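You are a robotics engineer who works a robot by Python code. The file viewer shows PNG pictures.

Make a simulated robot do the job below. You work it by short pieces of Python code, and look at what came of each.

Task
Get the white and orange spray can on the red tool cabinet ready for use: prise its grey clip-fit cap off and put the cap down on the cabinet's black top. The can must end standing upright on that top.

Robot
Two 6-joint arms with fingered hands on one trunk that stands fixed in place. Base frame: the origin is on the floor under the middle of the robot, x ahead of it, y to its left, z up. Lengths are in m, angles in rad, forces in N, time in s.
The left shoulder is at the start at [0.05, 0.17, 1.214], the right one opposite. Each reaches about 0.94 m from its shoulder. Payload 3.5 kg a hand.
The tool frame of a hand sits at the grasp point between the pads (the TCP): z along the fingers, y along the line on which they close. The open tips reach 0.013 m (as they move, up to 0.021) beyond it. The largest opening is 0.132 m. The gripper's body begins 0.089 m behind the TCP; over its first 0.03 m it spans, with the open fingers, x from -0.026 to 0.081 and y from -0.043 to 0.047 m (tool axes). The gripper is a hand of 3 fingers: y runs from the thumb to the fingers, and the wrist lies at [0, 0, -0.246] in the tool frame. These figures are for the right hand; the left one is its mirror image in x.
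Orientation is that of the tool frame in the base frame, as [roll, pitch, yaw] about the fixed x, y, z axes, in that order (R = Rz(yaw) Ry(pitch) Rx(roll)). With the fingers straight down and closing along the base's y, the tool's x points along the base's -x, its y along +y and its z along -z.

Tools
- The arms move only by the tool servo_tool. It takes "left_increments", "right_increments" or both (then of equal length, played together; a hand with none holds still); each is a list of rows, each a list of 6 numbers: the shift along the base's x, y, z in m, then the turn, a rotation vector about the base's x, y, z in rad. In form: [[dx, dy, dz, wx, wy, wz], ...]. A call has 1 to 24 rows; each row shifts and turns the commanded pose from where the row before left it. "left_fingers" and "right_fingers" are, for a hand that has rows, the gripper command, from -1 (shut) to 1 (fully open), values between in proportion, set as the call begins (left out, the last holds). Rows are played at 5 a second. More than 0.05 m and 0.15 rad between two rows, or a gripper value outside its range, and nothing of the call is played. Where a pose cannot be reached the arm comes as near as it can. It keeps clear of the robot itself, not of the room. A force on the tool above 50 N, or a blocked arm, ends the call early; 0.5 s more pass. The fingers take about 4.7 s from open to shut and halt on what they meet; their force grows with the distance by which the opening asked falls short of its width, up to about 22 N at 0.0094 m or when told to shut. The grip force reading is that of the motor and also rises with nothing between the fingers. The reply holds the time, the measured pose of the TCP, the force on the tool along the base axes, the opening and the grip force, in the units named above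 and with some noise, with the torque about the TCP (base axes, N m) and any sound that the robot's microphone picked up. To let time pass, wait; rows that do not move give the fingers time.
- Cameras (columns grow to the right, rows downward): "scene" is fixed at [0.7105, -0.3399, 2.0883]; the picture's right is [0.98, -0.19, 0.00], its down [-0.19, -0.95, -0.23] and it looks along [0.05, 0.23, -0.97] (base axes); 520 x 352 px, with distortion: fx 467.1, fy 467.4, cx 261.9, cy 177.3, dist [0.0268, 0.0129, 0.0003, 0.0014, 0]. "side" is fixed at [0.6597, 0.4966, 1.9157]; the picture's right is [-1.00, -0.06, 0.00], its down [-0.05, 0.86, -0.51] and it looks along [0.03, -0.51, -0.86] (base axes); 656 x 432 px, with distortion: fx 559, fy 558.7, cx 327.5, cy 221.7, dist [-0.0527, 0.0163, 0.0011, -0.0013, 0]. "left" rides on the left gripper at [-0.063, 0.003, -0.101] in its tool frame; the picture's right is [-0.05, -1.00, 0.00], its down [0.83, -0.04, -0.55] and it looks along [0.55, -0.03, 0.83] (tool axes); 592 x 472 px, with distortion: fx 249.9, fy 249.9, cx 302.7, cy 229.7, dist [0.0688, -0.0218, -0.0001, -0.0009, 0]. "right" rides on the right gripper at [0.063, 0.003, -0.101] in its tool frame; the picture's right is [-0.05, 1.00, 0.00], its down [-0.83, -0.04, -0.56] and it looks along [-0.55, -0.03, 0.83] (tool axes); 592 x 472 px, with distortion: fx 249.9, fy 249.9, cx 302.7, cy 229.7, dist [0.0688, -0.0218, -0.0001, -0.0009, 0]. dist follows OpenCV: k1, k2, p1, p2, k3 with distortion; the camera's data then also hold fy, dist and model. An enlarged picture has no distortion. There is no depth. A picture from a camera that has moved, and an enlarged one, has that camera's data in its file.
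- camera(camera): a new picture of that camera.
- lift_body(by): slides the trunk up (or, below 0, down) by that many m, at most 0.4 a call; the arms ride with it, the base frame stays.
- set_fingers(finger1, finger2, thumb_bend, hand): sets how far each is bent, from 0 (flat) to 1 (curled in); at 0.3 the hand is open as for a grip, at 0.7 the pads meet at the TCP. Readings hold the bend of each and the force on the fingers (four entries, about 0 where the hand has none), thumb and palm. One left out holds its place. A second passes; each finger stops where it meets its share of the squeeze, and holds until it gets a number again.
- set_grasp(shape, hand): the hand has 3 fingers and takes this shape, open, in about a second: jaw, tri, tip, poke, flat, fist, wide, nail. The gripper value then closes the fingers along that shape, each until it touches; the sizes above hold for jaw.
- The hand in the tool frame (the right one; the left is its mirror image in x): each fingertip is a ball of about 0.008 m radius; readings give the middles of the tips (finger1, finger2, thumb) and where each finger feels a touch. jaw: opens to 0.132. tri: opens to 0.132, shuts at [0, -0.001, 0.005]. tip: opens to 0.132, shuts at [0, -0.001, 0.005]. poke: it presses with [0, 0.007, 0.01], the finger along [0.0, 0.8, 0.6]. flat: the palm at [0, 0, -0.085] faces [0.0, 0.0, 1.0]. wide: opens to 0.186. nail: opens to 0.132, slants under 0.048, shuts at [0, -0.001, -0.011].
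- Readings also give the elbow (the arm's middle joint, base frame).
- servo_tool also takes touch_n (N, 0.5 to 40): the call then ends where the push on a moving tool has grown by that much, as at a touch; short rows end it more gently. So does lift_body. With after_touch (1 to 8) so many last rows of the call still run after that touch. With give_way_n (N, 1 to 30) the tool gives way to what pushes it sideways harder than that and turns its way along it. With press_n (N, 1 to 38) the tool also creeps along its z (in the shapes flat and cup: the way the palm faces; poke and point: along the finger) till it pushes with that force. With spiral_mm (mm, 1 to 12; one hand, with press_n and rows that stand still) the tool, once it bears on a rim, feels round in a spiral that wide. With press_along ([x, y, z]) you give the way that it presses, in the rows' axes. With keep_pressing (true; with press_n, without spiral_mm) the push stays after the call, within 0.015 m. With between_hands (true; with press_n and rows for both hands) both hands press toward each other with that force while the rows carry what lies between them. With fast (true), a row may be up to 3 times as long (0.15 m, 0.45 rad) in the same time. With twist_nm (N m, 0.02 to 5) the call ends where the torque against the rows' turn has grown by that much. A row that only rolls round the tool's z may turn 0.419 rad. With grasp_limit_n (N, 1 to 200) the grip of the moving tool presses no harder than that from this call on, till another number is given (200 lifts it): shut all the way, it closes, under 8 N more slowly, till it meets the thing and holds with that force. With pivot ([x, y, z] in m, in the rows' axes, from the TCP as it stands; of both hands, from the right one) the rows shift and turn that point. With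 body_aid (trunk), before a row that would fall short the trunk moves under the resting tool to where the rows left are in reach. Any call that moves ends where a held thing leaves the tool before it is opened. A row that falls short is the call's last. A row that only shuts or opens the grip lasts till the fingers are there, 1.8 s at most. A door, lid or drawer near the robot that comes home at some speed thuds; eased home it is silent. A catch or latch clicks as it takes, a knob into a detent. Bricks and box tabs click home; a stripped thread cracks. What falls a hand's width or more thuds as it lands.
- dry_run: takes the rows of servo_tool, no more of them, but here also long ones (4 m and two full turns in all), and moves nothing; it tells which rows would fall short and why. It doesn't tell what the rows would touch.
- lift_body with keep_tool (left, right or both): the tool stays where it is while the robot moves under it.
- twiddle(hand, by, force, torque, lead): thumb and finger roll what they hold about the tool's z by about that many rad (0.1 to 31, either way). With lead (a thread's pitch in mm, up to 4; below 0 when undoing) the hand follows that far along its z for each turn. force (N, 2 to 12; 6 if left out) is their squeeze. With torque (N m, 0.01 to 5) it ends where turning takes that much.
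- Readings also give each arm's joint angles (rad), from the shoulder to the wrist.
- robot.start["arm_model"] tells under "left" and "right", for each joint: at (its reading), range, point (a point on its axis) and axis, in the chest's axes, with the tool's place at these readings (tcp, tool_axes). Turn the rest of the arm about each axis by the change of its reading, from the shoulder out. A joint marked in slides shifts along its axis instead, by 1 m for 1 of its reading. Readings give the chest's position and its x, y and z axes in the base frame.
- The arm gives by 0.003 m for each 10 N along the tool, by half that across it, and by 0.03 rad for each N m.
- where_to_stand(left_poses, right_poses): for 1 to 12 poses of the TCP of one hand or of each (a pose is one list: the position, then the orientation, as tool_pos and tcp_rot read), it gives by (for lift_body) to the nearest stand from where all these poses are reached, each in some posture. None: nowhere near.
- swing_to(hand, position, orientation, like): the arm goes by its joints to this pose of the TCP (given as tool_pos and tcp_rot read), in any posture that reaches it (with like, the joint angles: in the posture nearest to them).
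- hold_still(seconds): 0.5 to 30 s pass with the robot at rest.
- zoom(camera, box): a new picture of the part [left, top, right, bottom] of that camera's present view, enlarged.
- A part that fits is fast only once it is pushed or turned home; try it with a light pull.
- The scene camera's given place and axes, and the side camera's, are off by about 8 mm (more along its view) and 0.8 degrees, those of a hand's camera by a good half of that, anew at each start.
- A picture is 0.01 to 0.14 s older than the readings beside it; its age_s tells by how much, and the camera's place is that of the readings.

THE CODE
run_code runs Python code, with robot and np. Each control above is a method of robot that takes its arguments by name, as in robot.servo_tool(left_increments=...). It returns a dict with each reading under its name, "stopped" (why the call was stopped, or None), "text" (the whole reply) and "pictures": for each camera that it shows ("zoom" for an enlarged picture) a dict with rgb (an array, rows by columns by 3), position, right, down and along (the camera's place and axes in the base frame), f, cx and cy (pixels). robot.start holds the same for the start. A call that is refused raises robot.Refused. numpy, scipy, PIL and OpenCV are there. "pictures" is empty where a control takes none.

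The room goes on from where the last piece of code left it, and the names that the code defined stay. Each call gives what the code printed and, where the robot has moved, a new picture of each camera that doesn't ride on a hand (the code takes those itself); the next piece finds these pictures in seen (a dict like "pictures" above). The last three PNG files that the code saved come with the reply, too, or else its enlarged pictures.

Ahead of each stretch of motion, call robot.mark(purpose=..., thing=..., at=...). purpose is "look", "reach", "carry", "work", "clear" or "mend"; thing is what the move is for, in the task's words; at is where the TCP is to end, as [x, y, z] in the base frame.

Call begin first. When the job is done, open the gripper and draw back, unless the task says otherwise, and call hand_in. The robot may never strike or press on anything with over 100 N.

Request:
begin()

```text
The code runs in /workdir/runs/start0.
time_s: 0.0
left_tool_pos: [0.6194, 0.2561, 1.2357]
left_tcp_rot: [-3.141, -0.002, -3.141]
left_ft_force: [-0.6, 0.5, 1.0]
left_wrist_torque: [0.03, 0.03, -0.01]
left_gripper_width: 0.1318
left_grasp_force: 0.0
left_shape: jaw
left_bend: [0.3, 0.3, 0.3]
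left_finger forces: [0.0, 0.1, 0.0, 0.1, 0.0, 0.0]
left_fingertips: [[-0.0121, 0.0737, 0.0056], [0.0114, 0.0741, 0.0044], [0.0, -0.075, 0.0042]]
left_joint angles: [0.15, 2.009, 0.0, 0.215, 0.0, -2.009, 1.421]
left_elbow: [0.5282, 0.2393, 1.4391]
right_tool_pos: [0.6081, -0.2856, 1.2347]
right_tcp_rot: [3.141, 0.0, 3.141]
right_ft_force: [-1.0, -0.5, 0.4]
right_wrist_torque: [-0.03, 0.01, -0.01]
right_gripper_width: 0.1317
right_grasp_force: 0.0
right_shape: jaw
right_bend: [0.3, 0.3, 0.3]
right_finger forces: [0.1, 0.0, 0.0, 0.0, 0.0, 0.0]
right_fingertips: [[0.0117, 0.0739, 0.0047], [-0.0123, 0.0739, 0.0051], [0.0006, -0.0755, 0.0035]]
right_joint angles: [0.202, 2.014, 0.0, 0.208, 0.0, -2.011, -1.773]
right_elbow: [0.5143, -0.2676, 1.441]
trunk travel left (down, up): [-0.699, 0.011]
chest position: [0.0012, -0.0001, 1.2129]
chest axes: [[1.0, 0.0, -0.0011], [0.0, 1.0, 0.0], [0.0011, 0.0, 1.0]]
at 0 s; pictures: scene, side
```

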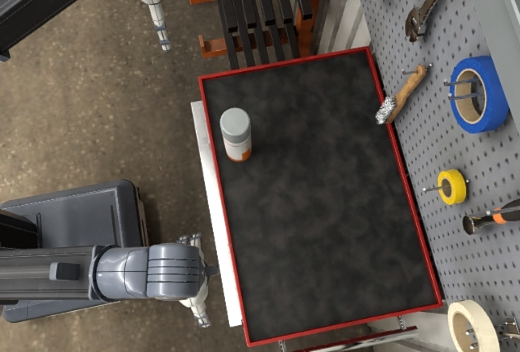

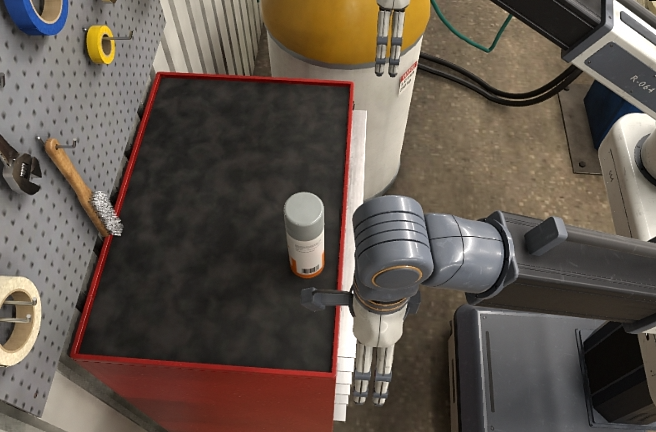

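```python
import json
print(robot.start.keys())
print(json.dumps(robot.start['arm_model'],default=str))
from PIL import Image
z1=robot.zoom(camera='scene',box=[195,95,280,180]); z2=robot.zoom(camera='side',box=[255,185,355,285])
for n,z in (('z1',z1),('z2',z2)):
    p=z['pictures']['zoom']; print({k:v for k,v in p.items() if k!='rgb'},p['rgb'].shape)
    Image.fromarray(p['rgb']).save(n+'.png')
print({k:v for k,v in robot.start['pictures']['scene'].items() if k!='rgb'})
```

```text
dict_keys(['stopped', 'text', 'time_s', 'left_tool_pos', 'left_tcp_rot', 'left_ft_force', 'left_wrist_torque', 'left_gripper_width', 'left_grasp_force', 'left_shape', 'left_bend', 'left_finger forces', 'left_fingertips', 'left_joint angles', 'left_elbow', 'right_tool_pos', 'right_tcp_rot', 'right_ft_force', 'right_wrist_torque', 'right_gripper_width', 'right_grasp_force', 'right_shape', 'right_bend', 'right_finger forces', 'right_fingertips', 'right_joint angles', 'right_elbow', 'trunk travel left (down, up)', 'chest position', 'chest axes', 'pictures', 'arm_model'])
{"left": {"at": [0.15045, 2.00905, 0.0, 0.2152, 0.0, -2.00905, 1.42035], "range": [[-1.8675, 1.8675], [0.66323, 2.40855], [0.0, 0.0], [0.0, 0.27925], [-2.86234, 2.86234], [-2.00713, 2.00713], [-3.00197, 3.00197]], "point": [[0.0488, 0.17, -0.1292], [0.0487, 0.17, 0.0008], [0.3172, 0.2107, 0.1284], [0.5276, 0.2427, 0.2284], [0.5276, 0.2427, 0.2284], [0.6171, 0.2562, 0.2709], [0.6171, 0.2562, 0.2059]], "axis": [[-0.0011, 0.0, 1.0], [0.1498, -0.9887, 0.0002], [0.0, 0.0, 0.0], [0.8948, 0.1357, 0.4253], [-0.8948, -0.1357, -0.4253], [0.1499, -0.9887, 0.0001], [-0.001, 0.0, 1.0]], "slides": [false, false, false, true, false, false, false], "tcp": [0.6173, 0.2562, 0.0246], "tool_axes": [[-1.0, 0.0, -0.001], [0.0, 1.0, 0.0], [0.001, 0.0,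 -1.0]]}, "right": {"at": [0.20281, 2.01359, 0.0, 0.20787, 0.0, -2.0101, -1.77378], "range": [[-1.8675, 1.8675], [0.66323, 2.40855], [0.0, 0.0], [0.0, 0.27925], [-2.86234, 2.86234], [-2.00713, 2.00713], [-3.00197, 3.00197]], "point": [[0.0488, -0.17, -0.1292], [0.0487, -0.17, 0.0008], [0.3141, -0.2246, 0.1296], [0.5156, -0.266, 0.2275], [0.5156, -0.266, 0.2275], [0.604, -0.2842, 0.2704], [0.6043, -0.2843, 0.2054]], "axis": [[0.0011, 0.0, -1.0], [-0.2015, -0.9795, -0.0002], [0.0, 0.0, 0.0], [0.8846, -0.182, 0.4294], [0.8846, -0.182, 0.4294], [-0.2015, -0.9795, -0.0001], [0.0045, -0.0008, -1.0]], "slides": [false, false, false, true, false, false, false], "tcp": [0.6052, -0.2844, 0.0241], "tool_axes": [[-1.0, 0.0, -0.0045], [0.0, 1.0, -0.0008], [0.0045, -0.0008, -1.0]]}}
{'position': array([ 0.7105, -0.3399,  2.0883]), 'right': array([ 0.9811, -0.1936,  0.    ]), 'down': array([-0.1883, -0.9541, -0.233 ]), 'along': array([ 0.0451,  0.2286, -0.9725]), 'f': 1941.5, 'cx': 361.3, 'cy': 341.6, 'age_s': 0.124} (353, 520, 3)
{'position': array([0.6597, 0.4966, 1.9157]), 'right': array([-0.9983, -0.059 ,  0.    ]), 'down': array([-0.0508,  0.8598, -0.5081]), 'along': array([ 0.03  , -0.5072, -0.8613]), 'f': 2441.9, 'cx': 426.1, 'cy': 160.5, 'age_s': 0.106} (437, 656, 3)
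{'position': array([ 0.7105, -0.3399,  2.0883]), 'right': array([ 0.9811, -0.1936,  0.    ]), 'down': array([-0.1883, -0.9541, -0.233 ]), 'along': array([ 0.0451,  0.2286, -0.9725]), 'f': 467.1, 'cx': 261.9, 'cy': 177.3, 'fy': 467.4, 'dist': array([0.0268, 0.0129, 0.0003, 0.0014, 0.    ]), 'model': 'radial', 'age_s': 0.124}
at 0 s; pictures: z1.png, z2.png
```

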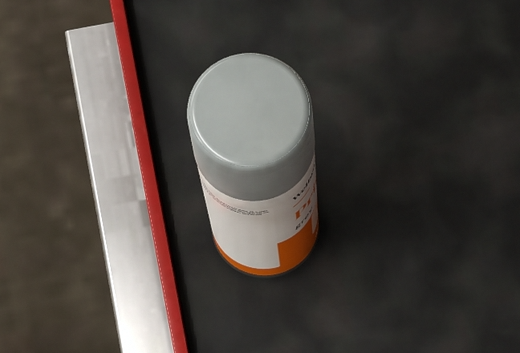

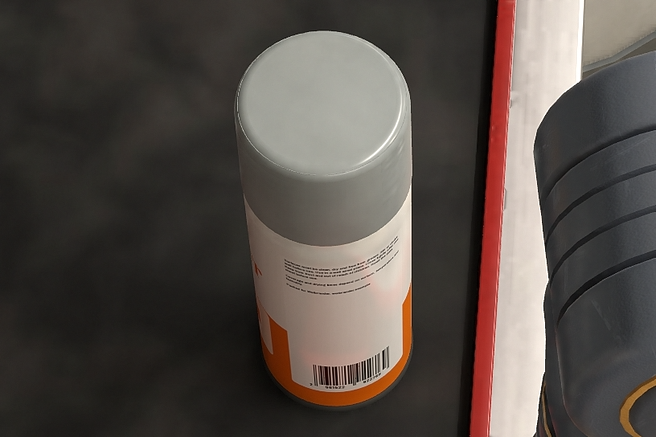

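```python
import cv2
def ray(p,u,v):
    if 'dist' in p:
        K=np.array([[p['f'],0,p['cx']],[0,p.get('fy',p['f']),p['cy']],[0,0,1]])
        x,y=cv2.undistortPoints(np.array([[[u,v]]],float),K,np.array(p['dist']))[0,0]
    else:
        x,y=(u-p['cx'])/p['f'],(v-p['cy'])/p['f']
    d=np.array(p['along'])+x*np.array(p['right'])+y*np.array(p['down'])
    return np.array(p['position']),d/np.linalg.norm(d)
def proj(p,P):
    P=np.atleast_2d(P)-np.array(p['position'])
    c=np.stack([P@p['right'],P@p['down'],P@p['along']],1)
    if 'dist' in p:
        K=np.array([[p['f'],0,p['cx']],[0,p.get('fy',p['f']),p['cy']],[0,0,1]])
        return cv2.projectPoints(c,np.zeros(3),np.zeros(3),K,np.array(p['dist']))[0][:,0]
    return np.stack([p['cx']+p['f']*c[:,0]/c[:,2],p['cy']+p['f']*c[:,1]/c[:,2]],1)
def tri(*rs):
    A=np.zeros((3,3));b=np.zeros(3)
    for o,d in rs:
        M=np.eye(3)-np.outer(d,d);A+=M;b+=M@o
    X=np.linalg.solve(A,b)
    return X,[round(float(np.linalg.norm(np.cross(X-o,d))),4) for o,d in rs]
def onz(r,z):
    o,d=r;return o+d*(z-o[2])/d[2]
Z1=z1['pictures']['zoom'];Z2=z2['pictures']['zoom'];S=robot.start['pictures']['scene'];D=robot.start['pictures']['side']
np.set_printoptions(precision=4,suppress=True)
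print('top',tri(ray(Z1,249,110),ray(Z2,321,102)))
for a,b in (((199,77),(335,376)),((369,47),(72,357)),((443,305),(158,73)),((247,347),(353,83))):
    print(tri(ray(S,*a),ray(D,*b)))
Image.fromarray(Z1['rgb']).resize((1560,1059),Image.LANCZOS).crop((450,100,1100,900)).save('a.png')
Image.fromarray(Z2['rgb']).resize((1312,874),Image.LANCZOS).save('b.png')
```

```text
top (array([0.7245, 0.0158, 1.1387]), [0.0031, 0.0031])
(array([0.6572, 0.233 , 0.9379]), [0.0048, 0.0048])
(array([1.1241, 0.23  , 0.9424]), [0.0077, 0.0077])
(array([ 1.1176, -0.4536,  0.9587]), [0.0021, 0.0021])
(array([ 0.6537, -0.4589,  0.9468]), [0.0019, 0.0019])
at 0 s; pictures: a.png, b.png
```

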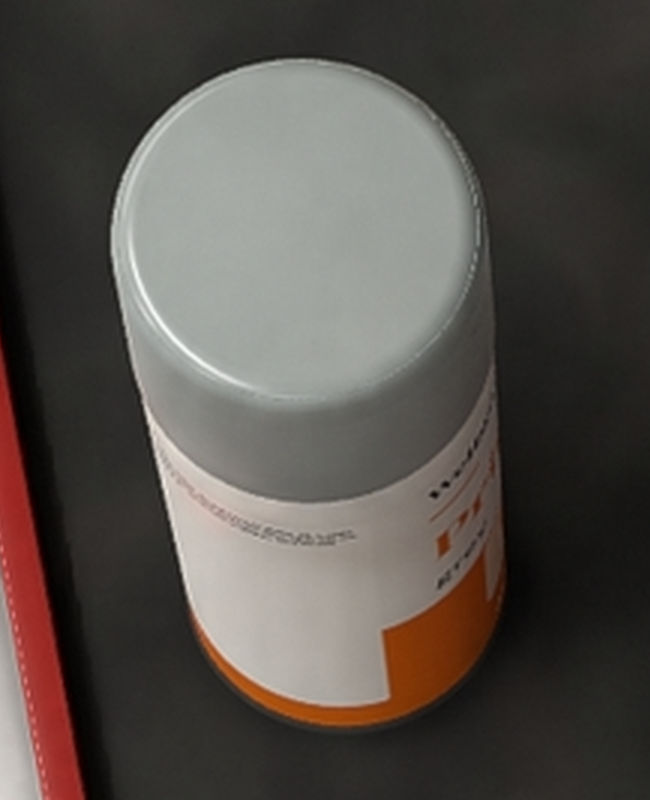

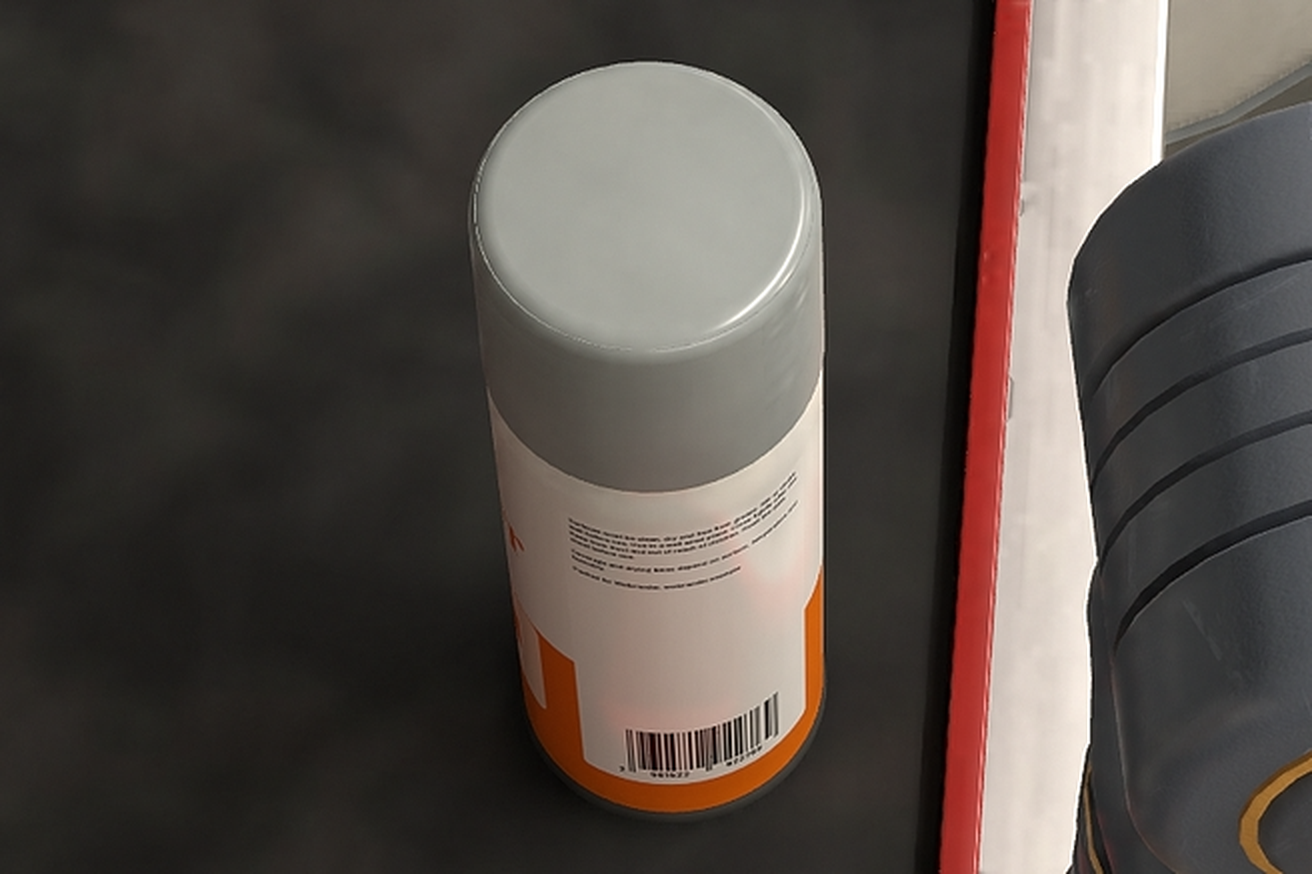

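```python
cl=robot.camera(camera='left');cr=robot.camera(camera='right')
CL0=cl['pictures']['left'];CR0=cr['pictures']['right']
Image.fromarray(np.hstack([CL0['rgb'],CR0['rgb']])).save('h.png')
Za=robot.zoom(camera='scene',box=[130,220,280,340])['pictures']['zoom']
Zb=robot.zoom(camera='scene',box=[110,0,210,68])['pictures']['zoom']
Zc=robot.zoom(camera='side',box=[285,275,465,420])['pictures']['zoom']
Zd=robot.zoom(camera='side',box=[330,0,460,86])['pictures']['zoom']
def hs(*ims):
    h=max(i.shape[0] for i in ims)
    return np.hstack([np.pad(i,((0,h-i.shape[0]),(0,0),(0,0))) for i in ims])
print([z['rgb'].shape for z in (Za,Zb,Zc,Zd)])
Image.fromarray(hs(Za['rgb'],Zb['rgb'])).save('a.png');Image.fromarray(hs(Zc['rgb'],Zd['rgb'])).save('b.png')
```

```text
[(353, 520, 3), (353, 520, 3), (437, 656, 3), (437, 656, 3)]
at 0 s; pictures: h.png, a.png, b.png
```

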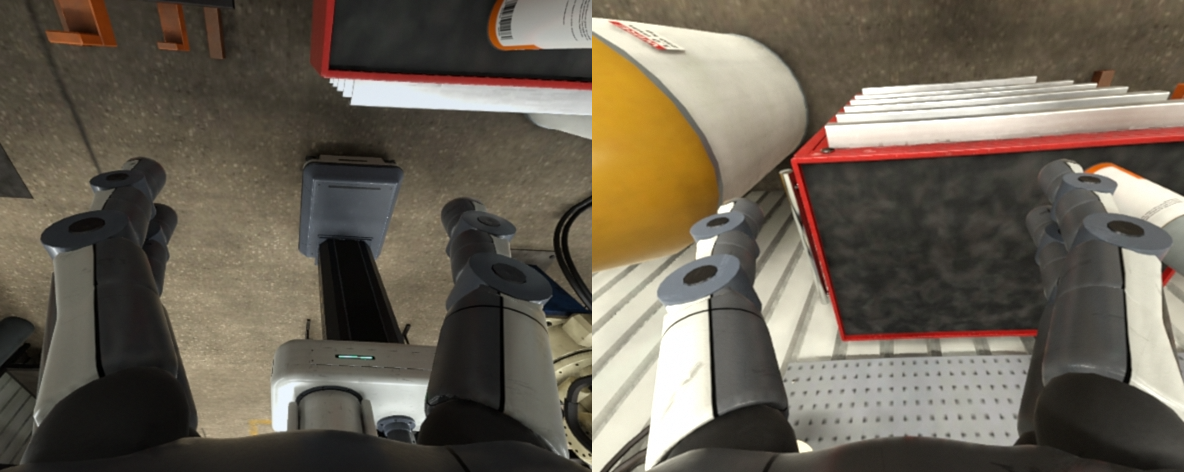

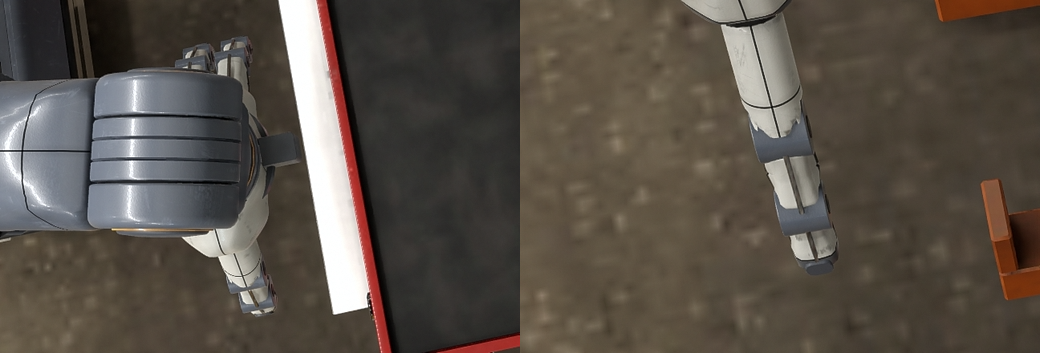

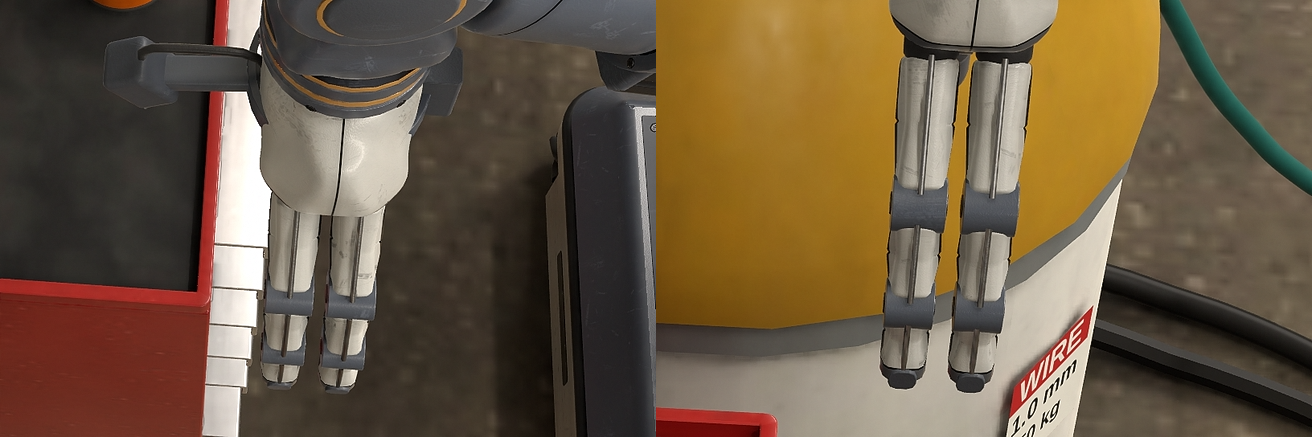

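```python
from scipy.spatial.transform import Rotation as Rot, Slerp
from scipy.optimize import least_squares
st=robot.start
def pose(r,h): return np.array(r[h+'_tool_pos']),Rot.from_euler('xyz',r[h+'_tcp_rot'])
def tips(r,h):
    p,R=pose(r,h);return p+R.apply(np.array(r[h+'_fingertips']))
TL,TR=tips(st,'left'),tips(st,'right')
print(proj(Zb,TL[2]),proj(Za,TR[2]),proj(Zc,TL[:2]),proj(Zd,TR[:2]))
# corner close-ups
cz={}
ims=[]
for cam,pts in (('scene',[(199,77),(369,47),(443,305),(247,337)]),('side',[(335,376),(72,357),(158,73),(353,83)])):
    row=[]
    for i,(u,v) in enumerate(pts):
        z=robot.zoom(camera=cam,box=[u-22,v-15,u+22,v+15])['pictures']['zoom'];cz[cam,i]=z;row.append(z['rgb'])
    Image.fromarray(np.vstack([hs(*row[:2]),hs(*row[2:])])).save(cam+'_c.png');print(row[0].shape)
ZL=robot.zoom(camera='left',box=[452,0,592,111])['pictures']['zoom'];ZR=robot.zoom(camera='right',box=[452,150,592,271])['pictures']['zoom']
Image.fromarray(hs(ZL['rgb'],ZR['rgb'])).save('h.png');print(ZL['rgb'].shape)
```

```text
[[301.474 200.462]] [[265.3519 275.2536]] [[278.4805 350.7485]
 [336.8123 354.4578]] [[295.7106 360.5229]
 [225.5328 358.3747]]
(353, 520, 3)
(437, 656, 3)
(476, 592, 3)
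at 0 s; pictures: scene_c.png, side_c.png, h.png
```

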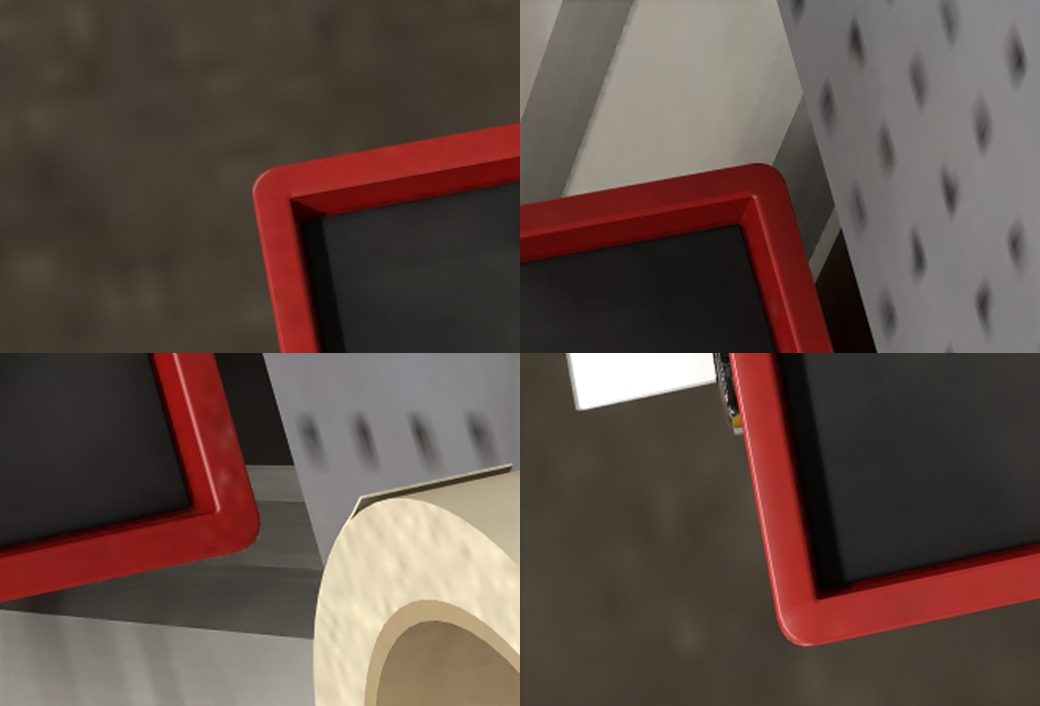

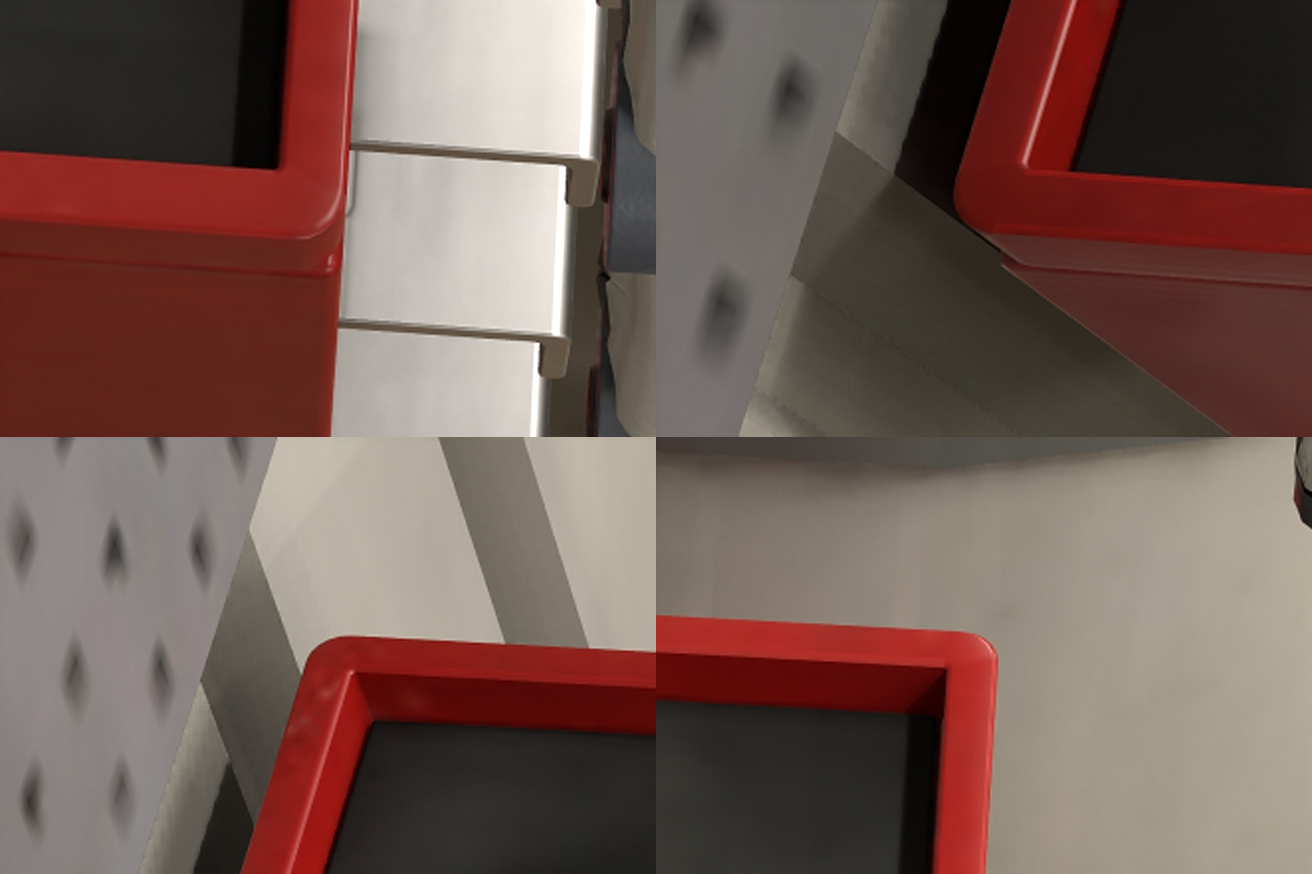

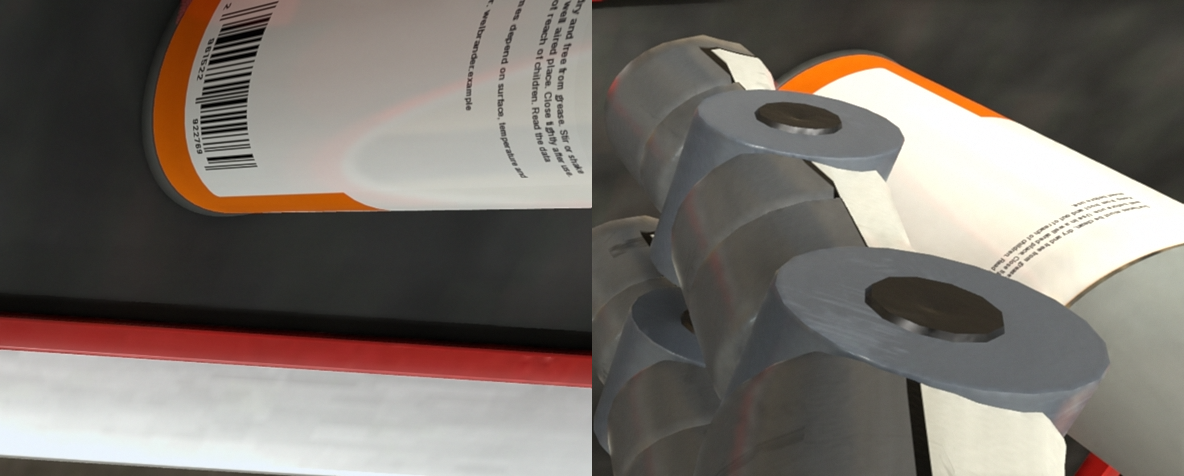

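```python
def corr(p,c):
    q=dict(p);R=Rot.from_rotvec(c[3:]);q['position']=np.array(p['position'])+c[:3]
    for k in('right','down','along'):q[k]=R.apply(np.array(p[k]))
    return q
oc={'scene':[(291,199),(235,195),(217,158),(297,246)],'side':[(278,169),(370,167),(354,235),(291,231)]}
def perr(p,uv,X):
    o,d=ray(p,*uv);return np.cross(X-o,d)
def unpack(x): return x[:6],x[6:12],x[12:18],x[18:24],x[24:30],x[30:]
def res(x):
    cs,cd,cl_,cr_,cab,can=unpack(x);r=[]
    for c,s in((cs,1),(cd,1),(cl_,.6),(cr_,.6)): r+=list(c[:3]/(.006*s))+list(c[3:]/(.009*s))
    cx,cy,cz_,a,w,l=cab;Rz=Rot.from_euler('z',a)
    C=[np.array([cx,cy,cz_])+Rz.apply([i*w,j*l,0]) for i,j in((-1,1),(1,1),(1,-1),(-1,-1))]
    for cam,c in(('scene',cs),('side',cd)):
        for i in range(4): r+=list(perr(corr(cz[cam,i],c),oc[cam][i],C[i])/.0007)
    X,Y,zb,zc,zt=can;rad=.033
    for cam,c,i,uv in(('scene',cs,1,(221,226)),('scene',cs,2,(192,154)),('side',cd,2,(371,284))):
        r+=list(perr(corr(cz[cam,i],c),uv,np.r_[C[i][:2],zb])/.001)
    for p,c,uv,P in((Zb,cs,(295,253),TL[2]),(Za,cs,(260,303),TR[2]),(Zc,cd,(281,373),TL[0]),(Zc,cd,(340,377),TL[1]),(Zd,cd,(314,366),TR[0]),(Zd,cd,(246,364),TR[1])):
        r+=list(perr(corr(p,c),uv,P)/.002)
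    r+=list(perr(corr(Z1,cs),(249.3,109.5),np.array([X,Y,zt-.001]))/.0007)+list(perr(corr(Z2,cd),(322,103),np.array([X,Y,zt-.001]))/.0007)
    def circ(p,uv,z): return (np.linalg.norm(onz(ray(p,*uv),z)[:2]-[X,Y])-rad)/.001
    def sil(p,uv):
        o,d=ray(p,*uv);n=np.array([-d[1],d[0]]);n/=np.linalg.norm(n);return (abs(n@(np.array([X,Y])-o[:2]))-rad)/.001
    a1,a2,aL,aR=corr(Z1,cs),corr(Z2,cd),corr(ZL,cl_),corr(ZR,cr_)
    r+=[circ(a1,(268.3,277.7),zb),circ(a2,(342.5,411.5),zb),circ(a1,(253.3,200.7),zc),circ(a2,(325,246),zc),circ(aL,(142,120),zb),circ(aR,(250,51),zb),circ(aR,(540,263),zc)]
    r+=[sil(a1,(213,235)),sil(a1,(318.7,220)),sil(a2,(261,350)),sil(a2,(413,330)),sil(aL,(400,210)),sil(aR,(500,167))]
    r+=list(perr(corr(CL0,cl_),(330,69),C[0])/.003)+list(perr(corr(CR0,cr_),(209,164),C[3])/.003)
    return np.array(r)
x0=np.r_[np.zeros(24),.89,-.11,.95,0,.22,.335,.7245,.016,.94,1.085,1.139]
f=least_squares(res,x0);print(f.cost,[u for u in unpack(f.x)]);print(np.sqrt(np.diag(np.linalg.inv(f.jac.T@f.jac)))[24:]);print(np.round(f.fun,1))
cS,cD,cLe,cRi,cab,can=unpack(f.x)
```

```text
13.30616505019787 [array([-0.0005,  0.0034,  0.0026,  0.0119, -0.007 , -0.0035]), array([ 0.0024, -0.0091, -0.0056,  0.0016,  0.0041,  0.0094]), array([-0.0026,  0.0018,  0.0005,  0.0012,  0.0019, -0.0007]), array([ 0.0003, -0.0002,  0.0081,  0.0022, -0.0025, -0.0002]), array([ 0.8904, -0.1007,  0.9718, -0.0007,  0.2216,  0.3314]), array([0.7287, 0.0253, 0.9608, 1.1097, 1.1596])]
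[0.0014 0.0015 0.0027 0.0026 0.0008 0.001  0.001  0.0011 0.0028 0.0023
 0.0021]
[-0.1  0.6  0.4  1.3 -0.8 -0.4  0.4 -1.5 -0.9  0.2  0.5  1.  -0.7  0.5
  0.1  0.2  0.4 -0.1  0.1 -0.1  2.3  0.4 -0.5 -0.  -0.2  0.2  0.1  0.4
 -0.5 -0.1 -0.2 -0.2 -0.1 -0.5 -0.   0.   0.3 -0.   0.   0.3 -0.1  0.1
 -0.1  0.  -0.1  0.2 -0.   0.  -0.9  0.6 -0.   0.6  0.5  0.2 -0.1 -0.
 -0.  -1.3 -0.3 -0.  -0.5  0.2  0.1  0.8 -0.  -0.   0.8 -0.1 -0.   0.
 -0.2  0.2  0.2  0.1 -0.1  0.2 -0.1 -0.   0.1  0.2 -0.1 -0.9 -1.1 -0.5
 -0.6  0.1  0.1  0.4 -0.6 -0.6 -0.3 -0.1 -0.1 -0.3 -0.7 -0.5  0.1  1.1
  0.   0.4]
at 0 s; pictures: none, as the robot has not moved
```

```python
def ori(head,lean):  # lean 0: fingers down, 90: level
    return Rot.from_euler('z',head,degrees=True)*Rot.from_euler('y',-lean,degrees=True)*Rot.from_matrix(np.diag([-1.,1,-1]))
def rows_of(Ps,Rs):
    return [list(map(float,np.r_[Ps[i+1]-Ps[i],(Rs[i+1]*Rs[i].inv()).as_rotvec()])) for i in range(len(Ps)-1)]
def ease(n,k=.6):
    t=np.linspace(0,1,n+1);return (1-k)*t+k*(3*t**2-2*t**3)
def path(p0,R0,p1,R1,n,via=None,k=.6):
    s=ease(n,k);pts=[np.array(p0)]+[np.array(v) for v in (via or [])]+[np.array(p1)]
    def bez(t):
        q=pts
        while len(q)>1:q=[(1-t)*a+t*b for a,b in zip(q,q[1:])]
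        return q[0]
    w=(R1*R0.inv()).as_rotvec()
    return [bez(t) for t in s],[Rot.from_rotvec(w*t)*R0 for t in s]
AM=st['arm_model']
def fk(h,q):
    m=AM[h];R=Rot.identity();t=np.zeros(3)
    for i in range(7):
        d=q[i]-m['at'][i];a=np.array(m['axis'][i]);p=np.array(m['point'][i])
        if m['slides'][i]: t=t+R.apply(a*d)
        else:
            r=Rot.from_rotvec(a*d);t=t+R.apply(p-r.apply(p));R=R*r
    return R.apply(m['tcp'])+t+np.array(st['chest position']),R*Rot.from_matrix(np.array(m['tool_axes']).T)
def ikpath(h,Ps,Rs,q):
    out=[];q=np.array(q,float)
    for P,R in zip(Ps,Rs):
        q0=q.copy()
        def e(q):
            p,r=fk(h,q);return np.r_[p-P,.3*(r*R.inv()).as_rotvec(),1e-4*(q-q0)]
        q=least_squares(e,q).x;out.append(q)
    return np.array(out)
C=np.array([can[0],can[1],0])
pL,RL=pose(st,'left');pR,RR=pose(st,'right')
RLg=ori(-35,90);RRg=ori(0,20)
gL=C+[0,0,1.045];gR=C+[0,0,1.133]
preL=gL-.09*RLg.apply([0,0,1]);preR=gR-.085*RRg.apply([0,0,1])
PL=path(pL,RL,preL,RLg,18);PR=path(pR,RR,preR,RRg,18,via=[preR+[-.015,-.03,.04]])
print(ikpath('left',*PL,st['left_joint angles']));print(ikpath('right',*PR,st['right_joint angles'])[::3])
print(robot.dry_run(left_increments=rows_of(*PL),right_increments=rows_of(*PR))['text'])
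```

```text
[[ 0.1503  2.0054  0.      0.2159  0.0002 -2.0084  1.4212]
 [ 0.1499  2.0038  0.      0.205   0.0213 -1.9675  1.4169]
 [ 0.1497  2.0004  0.      0.1901  0.0498 -1.9107  1.4093]
 [ 0.1499  1.9939  0.      0.1714  0.0847 -1.8388  1.397 ]
 [ 0.1507  1.9828  0.      0.1496  0.1256 -1.7526  1.3785]
 [ 0.1523  1.9654  0.      0.1254  0.1725 -1.6527  1.3519]
 [ 0.1546  1.9398  0.      0.0995  0.2262 -1.5399  1.3151]
 [ 0.1573  1.9039  0.      0.0733  0.2886 -1.4151  1.265 ]
 [ 0.1601  1.8561  0.      0.0479  0.363  -1.2805  1.1973]
 [ 0.1624  1.7954 -0.      0.0251  0.4546 -1.1397  1.1061]
 [ 0.1636  1.7225 -0.      0.0061  0.5717 -0.9992  0.9829]
 [ 0.1631  1.6398 -0.     -0.0075  0.7245 -0.8693  0.8181]
 [ 0.1605  1.5516 -0.     -0.0153  0.9209 -0.7639  0.6048]
 [ 0.1557  1.4639 -0.     -0.017   1.1555 -0.6971  0.3503]
 [ 0.1491  1.3822 -0.     -0.0136  1.3998 -0.6754  0.0849]
 [ 0.1413  1.3107 -0.     -0.0065  1.6162 -0.6917 -0.1521]
 [ 0.1331  1.2521 -0.      0.0026  1.7833 -0.7299 -0.3378]
 [ 0.1254  1.2072 -0.      0.012   1.9006 -0.7738 -0.4705]
 [ 0.1192  1.1759 -0.      0.0199  1.9758 -0.8118 -0.5572]]
[[ 0.2043  2.0082  0.      0.2096  0.0005 -2.0094 -1.7745]
 [ 0.0994  2.0143  0.      0.2088  0.0047 -1.9769 -1.6679]
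 [-0.0448  2.0124  0.      0.2142 -0.0042 -1.9128 -1.5273]
 [-0.1759  1.9978  0.      0.2237 -0.0308 -1.8268 -1.4051]
 [-0.2663  1.9754  0.      0.2292 -0.0651 -1.7363 -1.3229]
 [-0.3144  1.953   0.      0.2268 -0.0944 -1.6577 -1.2787]
 [-0.3325  1.9376  0.      0.2212 -0.1115 -1.6071 -1.2611]]
left hand would fall short: row 11, 12, 13, 14, 15, 16, 17, 18 (row 11: joint 3 at its end (1 is at the shoulder); short by 0.016 m and 0.105 rad; another posture of the arm reaches the last pose; with body_aid the robot looks for a place from which the rows are in reach)
left fingertips at the last pose, as now bent (base frame): [[0.701, 0.135, 1.058], [0.701, 0.135, 1.034], [0.614, 0.013, 1.046]]
right fingertips at the last pose, as now bent (base frame): [[0.688, 0.101, 1.206], [0.711, 0.101, 1.214], [0.699, -0.048, 1.211]]
at 0 s; pictures: scene, side
```

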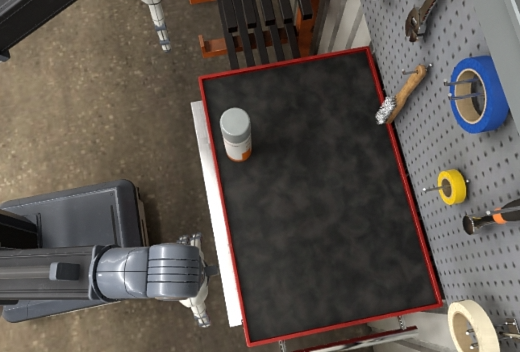

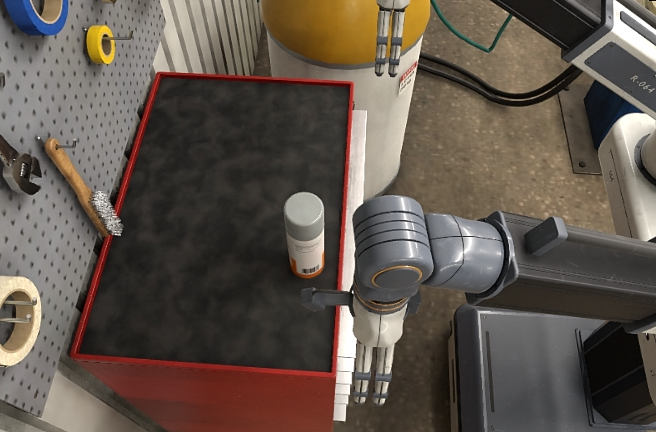

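```python
RLg=ori(-45,90);RRg=ori(-10,20)
preL=gL-.08*RLg.apply([0,0,1]);preR=gR-.085*RRg.apply([0,0,1])
PL=path(pL,RL,preL,RLg,18,via=[[.655,.18,1.10]]);PR=path(pR,RR,preR,RRg,18,via=[preR+[-.035,-.11,.025]])
print(ikpath('left',*PL,st['left_joint angles'])[::2])
print(robot.dry_run(left_increments=rows_of(*PL),right_increments=rows_of(*PR))['text'])
ft=np.array(st['left_fingertips'])
print([round(float(np.linalg.norm((p+R.apply(ft)-C)[:,:2],axis=1).min()),3) for p,R in zip(*PL)])
print(np.abs(rows_of(*PL)).max(0),np.abs(rows_of(*PR)).max(0))
```

```text
[[ 0.1503  2.0054  0.      0.2159  0.0002 -2.0084  1.4212]
 [ 0.1559  1.9907  0.      0.1912  0.0594 -1.9051  1.3975]
 [ 0.167   1.9587  0.      0.1533  0.1524 -1.7415  1.345 ]
 [ 0.1841  1.8991  0.      0.1084  0.28   -1.5297  1.2477]
 [ 0.2042  1.8019  0.      0.0653  0.4562 -1.2893  1.0816]
 [ 0.2206  1.6666 -0.      0.0347  0.7092 -1.0616  0.8141]
 [ 0.2266  1.5131 -0.      0.024   1.052  -0.9146  0.4363]
 [ 0.2197  1.3742 -0.      0.0321  1.4074 -0.892   0.0378]
 [ 0.2045  1.2732 -0.      0.05    1.6641 -0.9512 -0.2571]
 [ 0.19    1.2155 -0.      0.0665  1.8016 -1.0167 -0.4202]]
every row is in reach
left fingertips at the last pose, as now bent (base frame): [[0.727, 0.131, 1.058], [0.727, 0.131, 1.034], [0.621, 0.026, 1.046]]
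right fingertips at the last pose, as now bent (base frame): [[0.702, 0.106, 1.205], [0.724, 0.102, 1.214], [0.687, -0.042, 1.211]]
[0.19, 0.186, 0.181, 0.175, 0.168, 0.16, 0.153, 0.145, 0.138, 0.131, 0.125, 0.12, 0.115, 0.112, 0.11, 0.108, 0.107, 0.107, 0.105]
[0.004  0.0127 0.015  0.0442 0.1069 0.0442] [0.0068 0.0239 0.0023 0.0022 0.0251 0.0124]
at 0 s; pictures: scene, side
```

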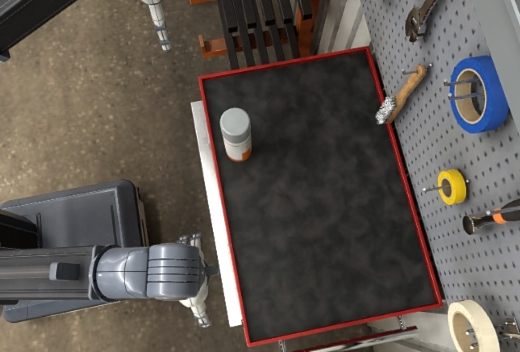

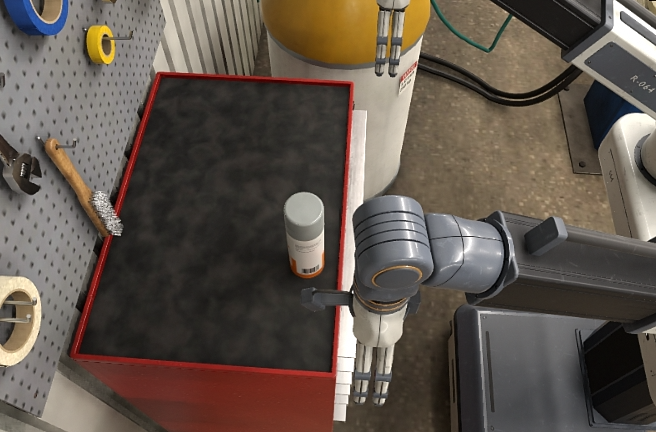

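```python
robot.mark(purpose='reach',thing='spray can and its grey cap',at=list(map(float,gL)))
r=robot.servo_tool(left_increments=rows_of(*PL),right_increments=rows_of(*PR),left_fingers=.55,right_fingers=.5)
print(r['text']);print(r['pictures'].keys())
cmdL=(preL,RLg);cmdR=(preR,RRg)
def overlay(p,zs=None,c=None):
    im=p['rgb'].copy();a=np.linspace(0,2*np.pi,48);c=C if c is None else c
    for z in (zs or can[2:]):
        for u,v in proj(p,np.c_[c[0]+.033*np.cos(a),c[1]+.033*np.sin(a),z+0*a]):
            if abs(u)<3000 and abs(v)<3000: cv2.circle(im,(int(round(u)),int(round(v))),1,(0,255,0),-1)
    return im
CL1=robot.camera(camera='left')['pictures']['left'];CR1=robot.camera(camera='right')['pictures']['right']
Image.fromarray(hs(overlay(CL1),overlay(CR1))).save('h.png');r1=r
```

```text
time_s: 4.8
left_tool_pos: [0.673, 0.0823, 1.0462]
left_tcp_rot: [-2.618, 1.57, 2.882]
left_ft_force: [0.0, 0.4, 0.2]
left_wrist_torque: [-0.02, 0.04, -0.01]
left_gripper_width: 0.1008
left_grasp_force: 0.0
left_shape: jaw
left_bend: [0.39, 0.39, 0.39]
left_finger forces: [0.0, 0.1, 0.0, 0.0, 0.1, 0.1]
left_fingertips: [[-0.0115, 0.0585, 0.0047], [0.0122, 0.0589, 0.0037], [0.0003, -0.0594, 0.0039]]
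left_joint angles: [0.19, 1.222, 0.0, 0.065, 1.798, -1.014, -0.414]
left_elbow: [0.4037, 0.2346, 1.081]
right_tool_pos: [0.6993, 0.032, 1.2141]
right_tcp_rot: [-3.136, 0.349, 2.973]
right_ft_force: [0.2, 0.5, -0.2]
right_wrist_torque: [-0.01, 0.03, -0.03]
right_gripper_width: 0.0969
right_grasp_force: 0.1
right_shape: jaw
right_bend: [0.4, 0.4, 0.41]
right_finger forces: [0.1, 0.1, 0.0, 0.0, 0.1, 0.0]
right_fingertips: [[0.0129, 0.0564, 0.0046], [-0.0122, 0.0568, 0.0054], [0.0006, -0.0592, 0.0045]]
right_joint angles: [-0.367, 1.939, 0.0, 0.229, -0.18, -1.637, -1.072]
right_elbow: [0.5241, 0.0138, 1.4085]
left joints allow a turn about the tool's z of: [2.443, -3.316]
right joints allow a turn about the tool's z of: [4.014, -1.92]
trunk travel left (down, up): [-0.699, 0.011]
chest position: [0.001, 0.0003, 1.2129]
chest axes: [[1.0, 0.0, -0.0009], [0.0, 1.0, -0.0003], [0.0009, 0.0003, 1.0]]
dict_keys([])
at 5 s; pictures: scene, side, h.png
```

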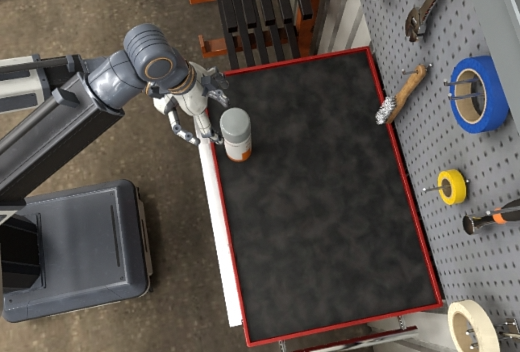

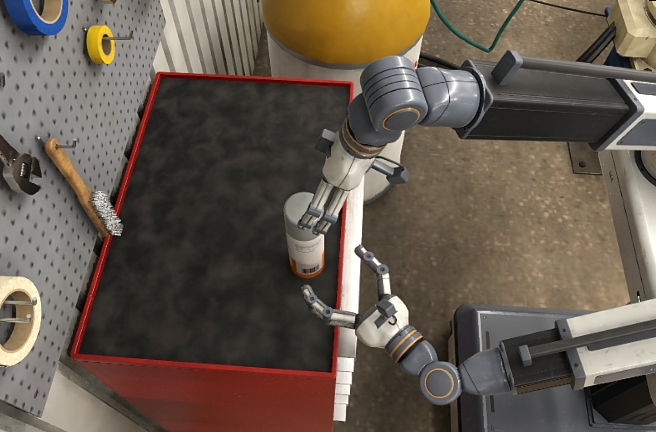

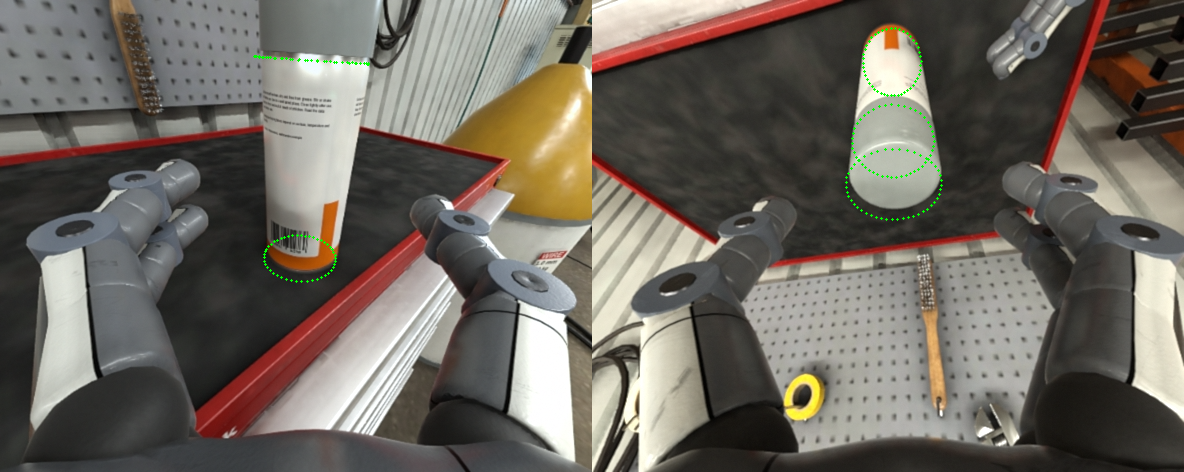

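```python
Ze=robot.zoom(camera='side',box=[255,215,450,355])['pictures']['zoom']
im=overlay(corr(Ze,cD),[can[2]])
for P in np.vstack([tips(r1,'left'),tips(r1,'right')]):
    u,v=proj(corr(Ze,cD),P)[0];cv2.circle(im,(int(u),int(v)),14,(255,0,0),1)
Image.fromarray(im).resize((1312,874),Image.LANCZOS).save('a.png')
ims=[]
for p,h in((CL1,'left'),(CR1,'right')):
    im=cv2.resize(p['rgb'],None,fx=2,fy=2,interpolation=cv2.INTER_CUBIC)
    for P in tips(r1,h):
        u,v=proj(p,P)[0];cv2.circle(im,(int(2*u),int(2*v)),35,(255,0,0),1)
    ims.append(im[:600])
Image.fromarray(np.vstack(ims)).save('h.png')
```

```text
at 5 s; pictures: a.png, h.png
```

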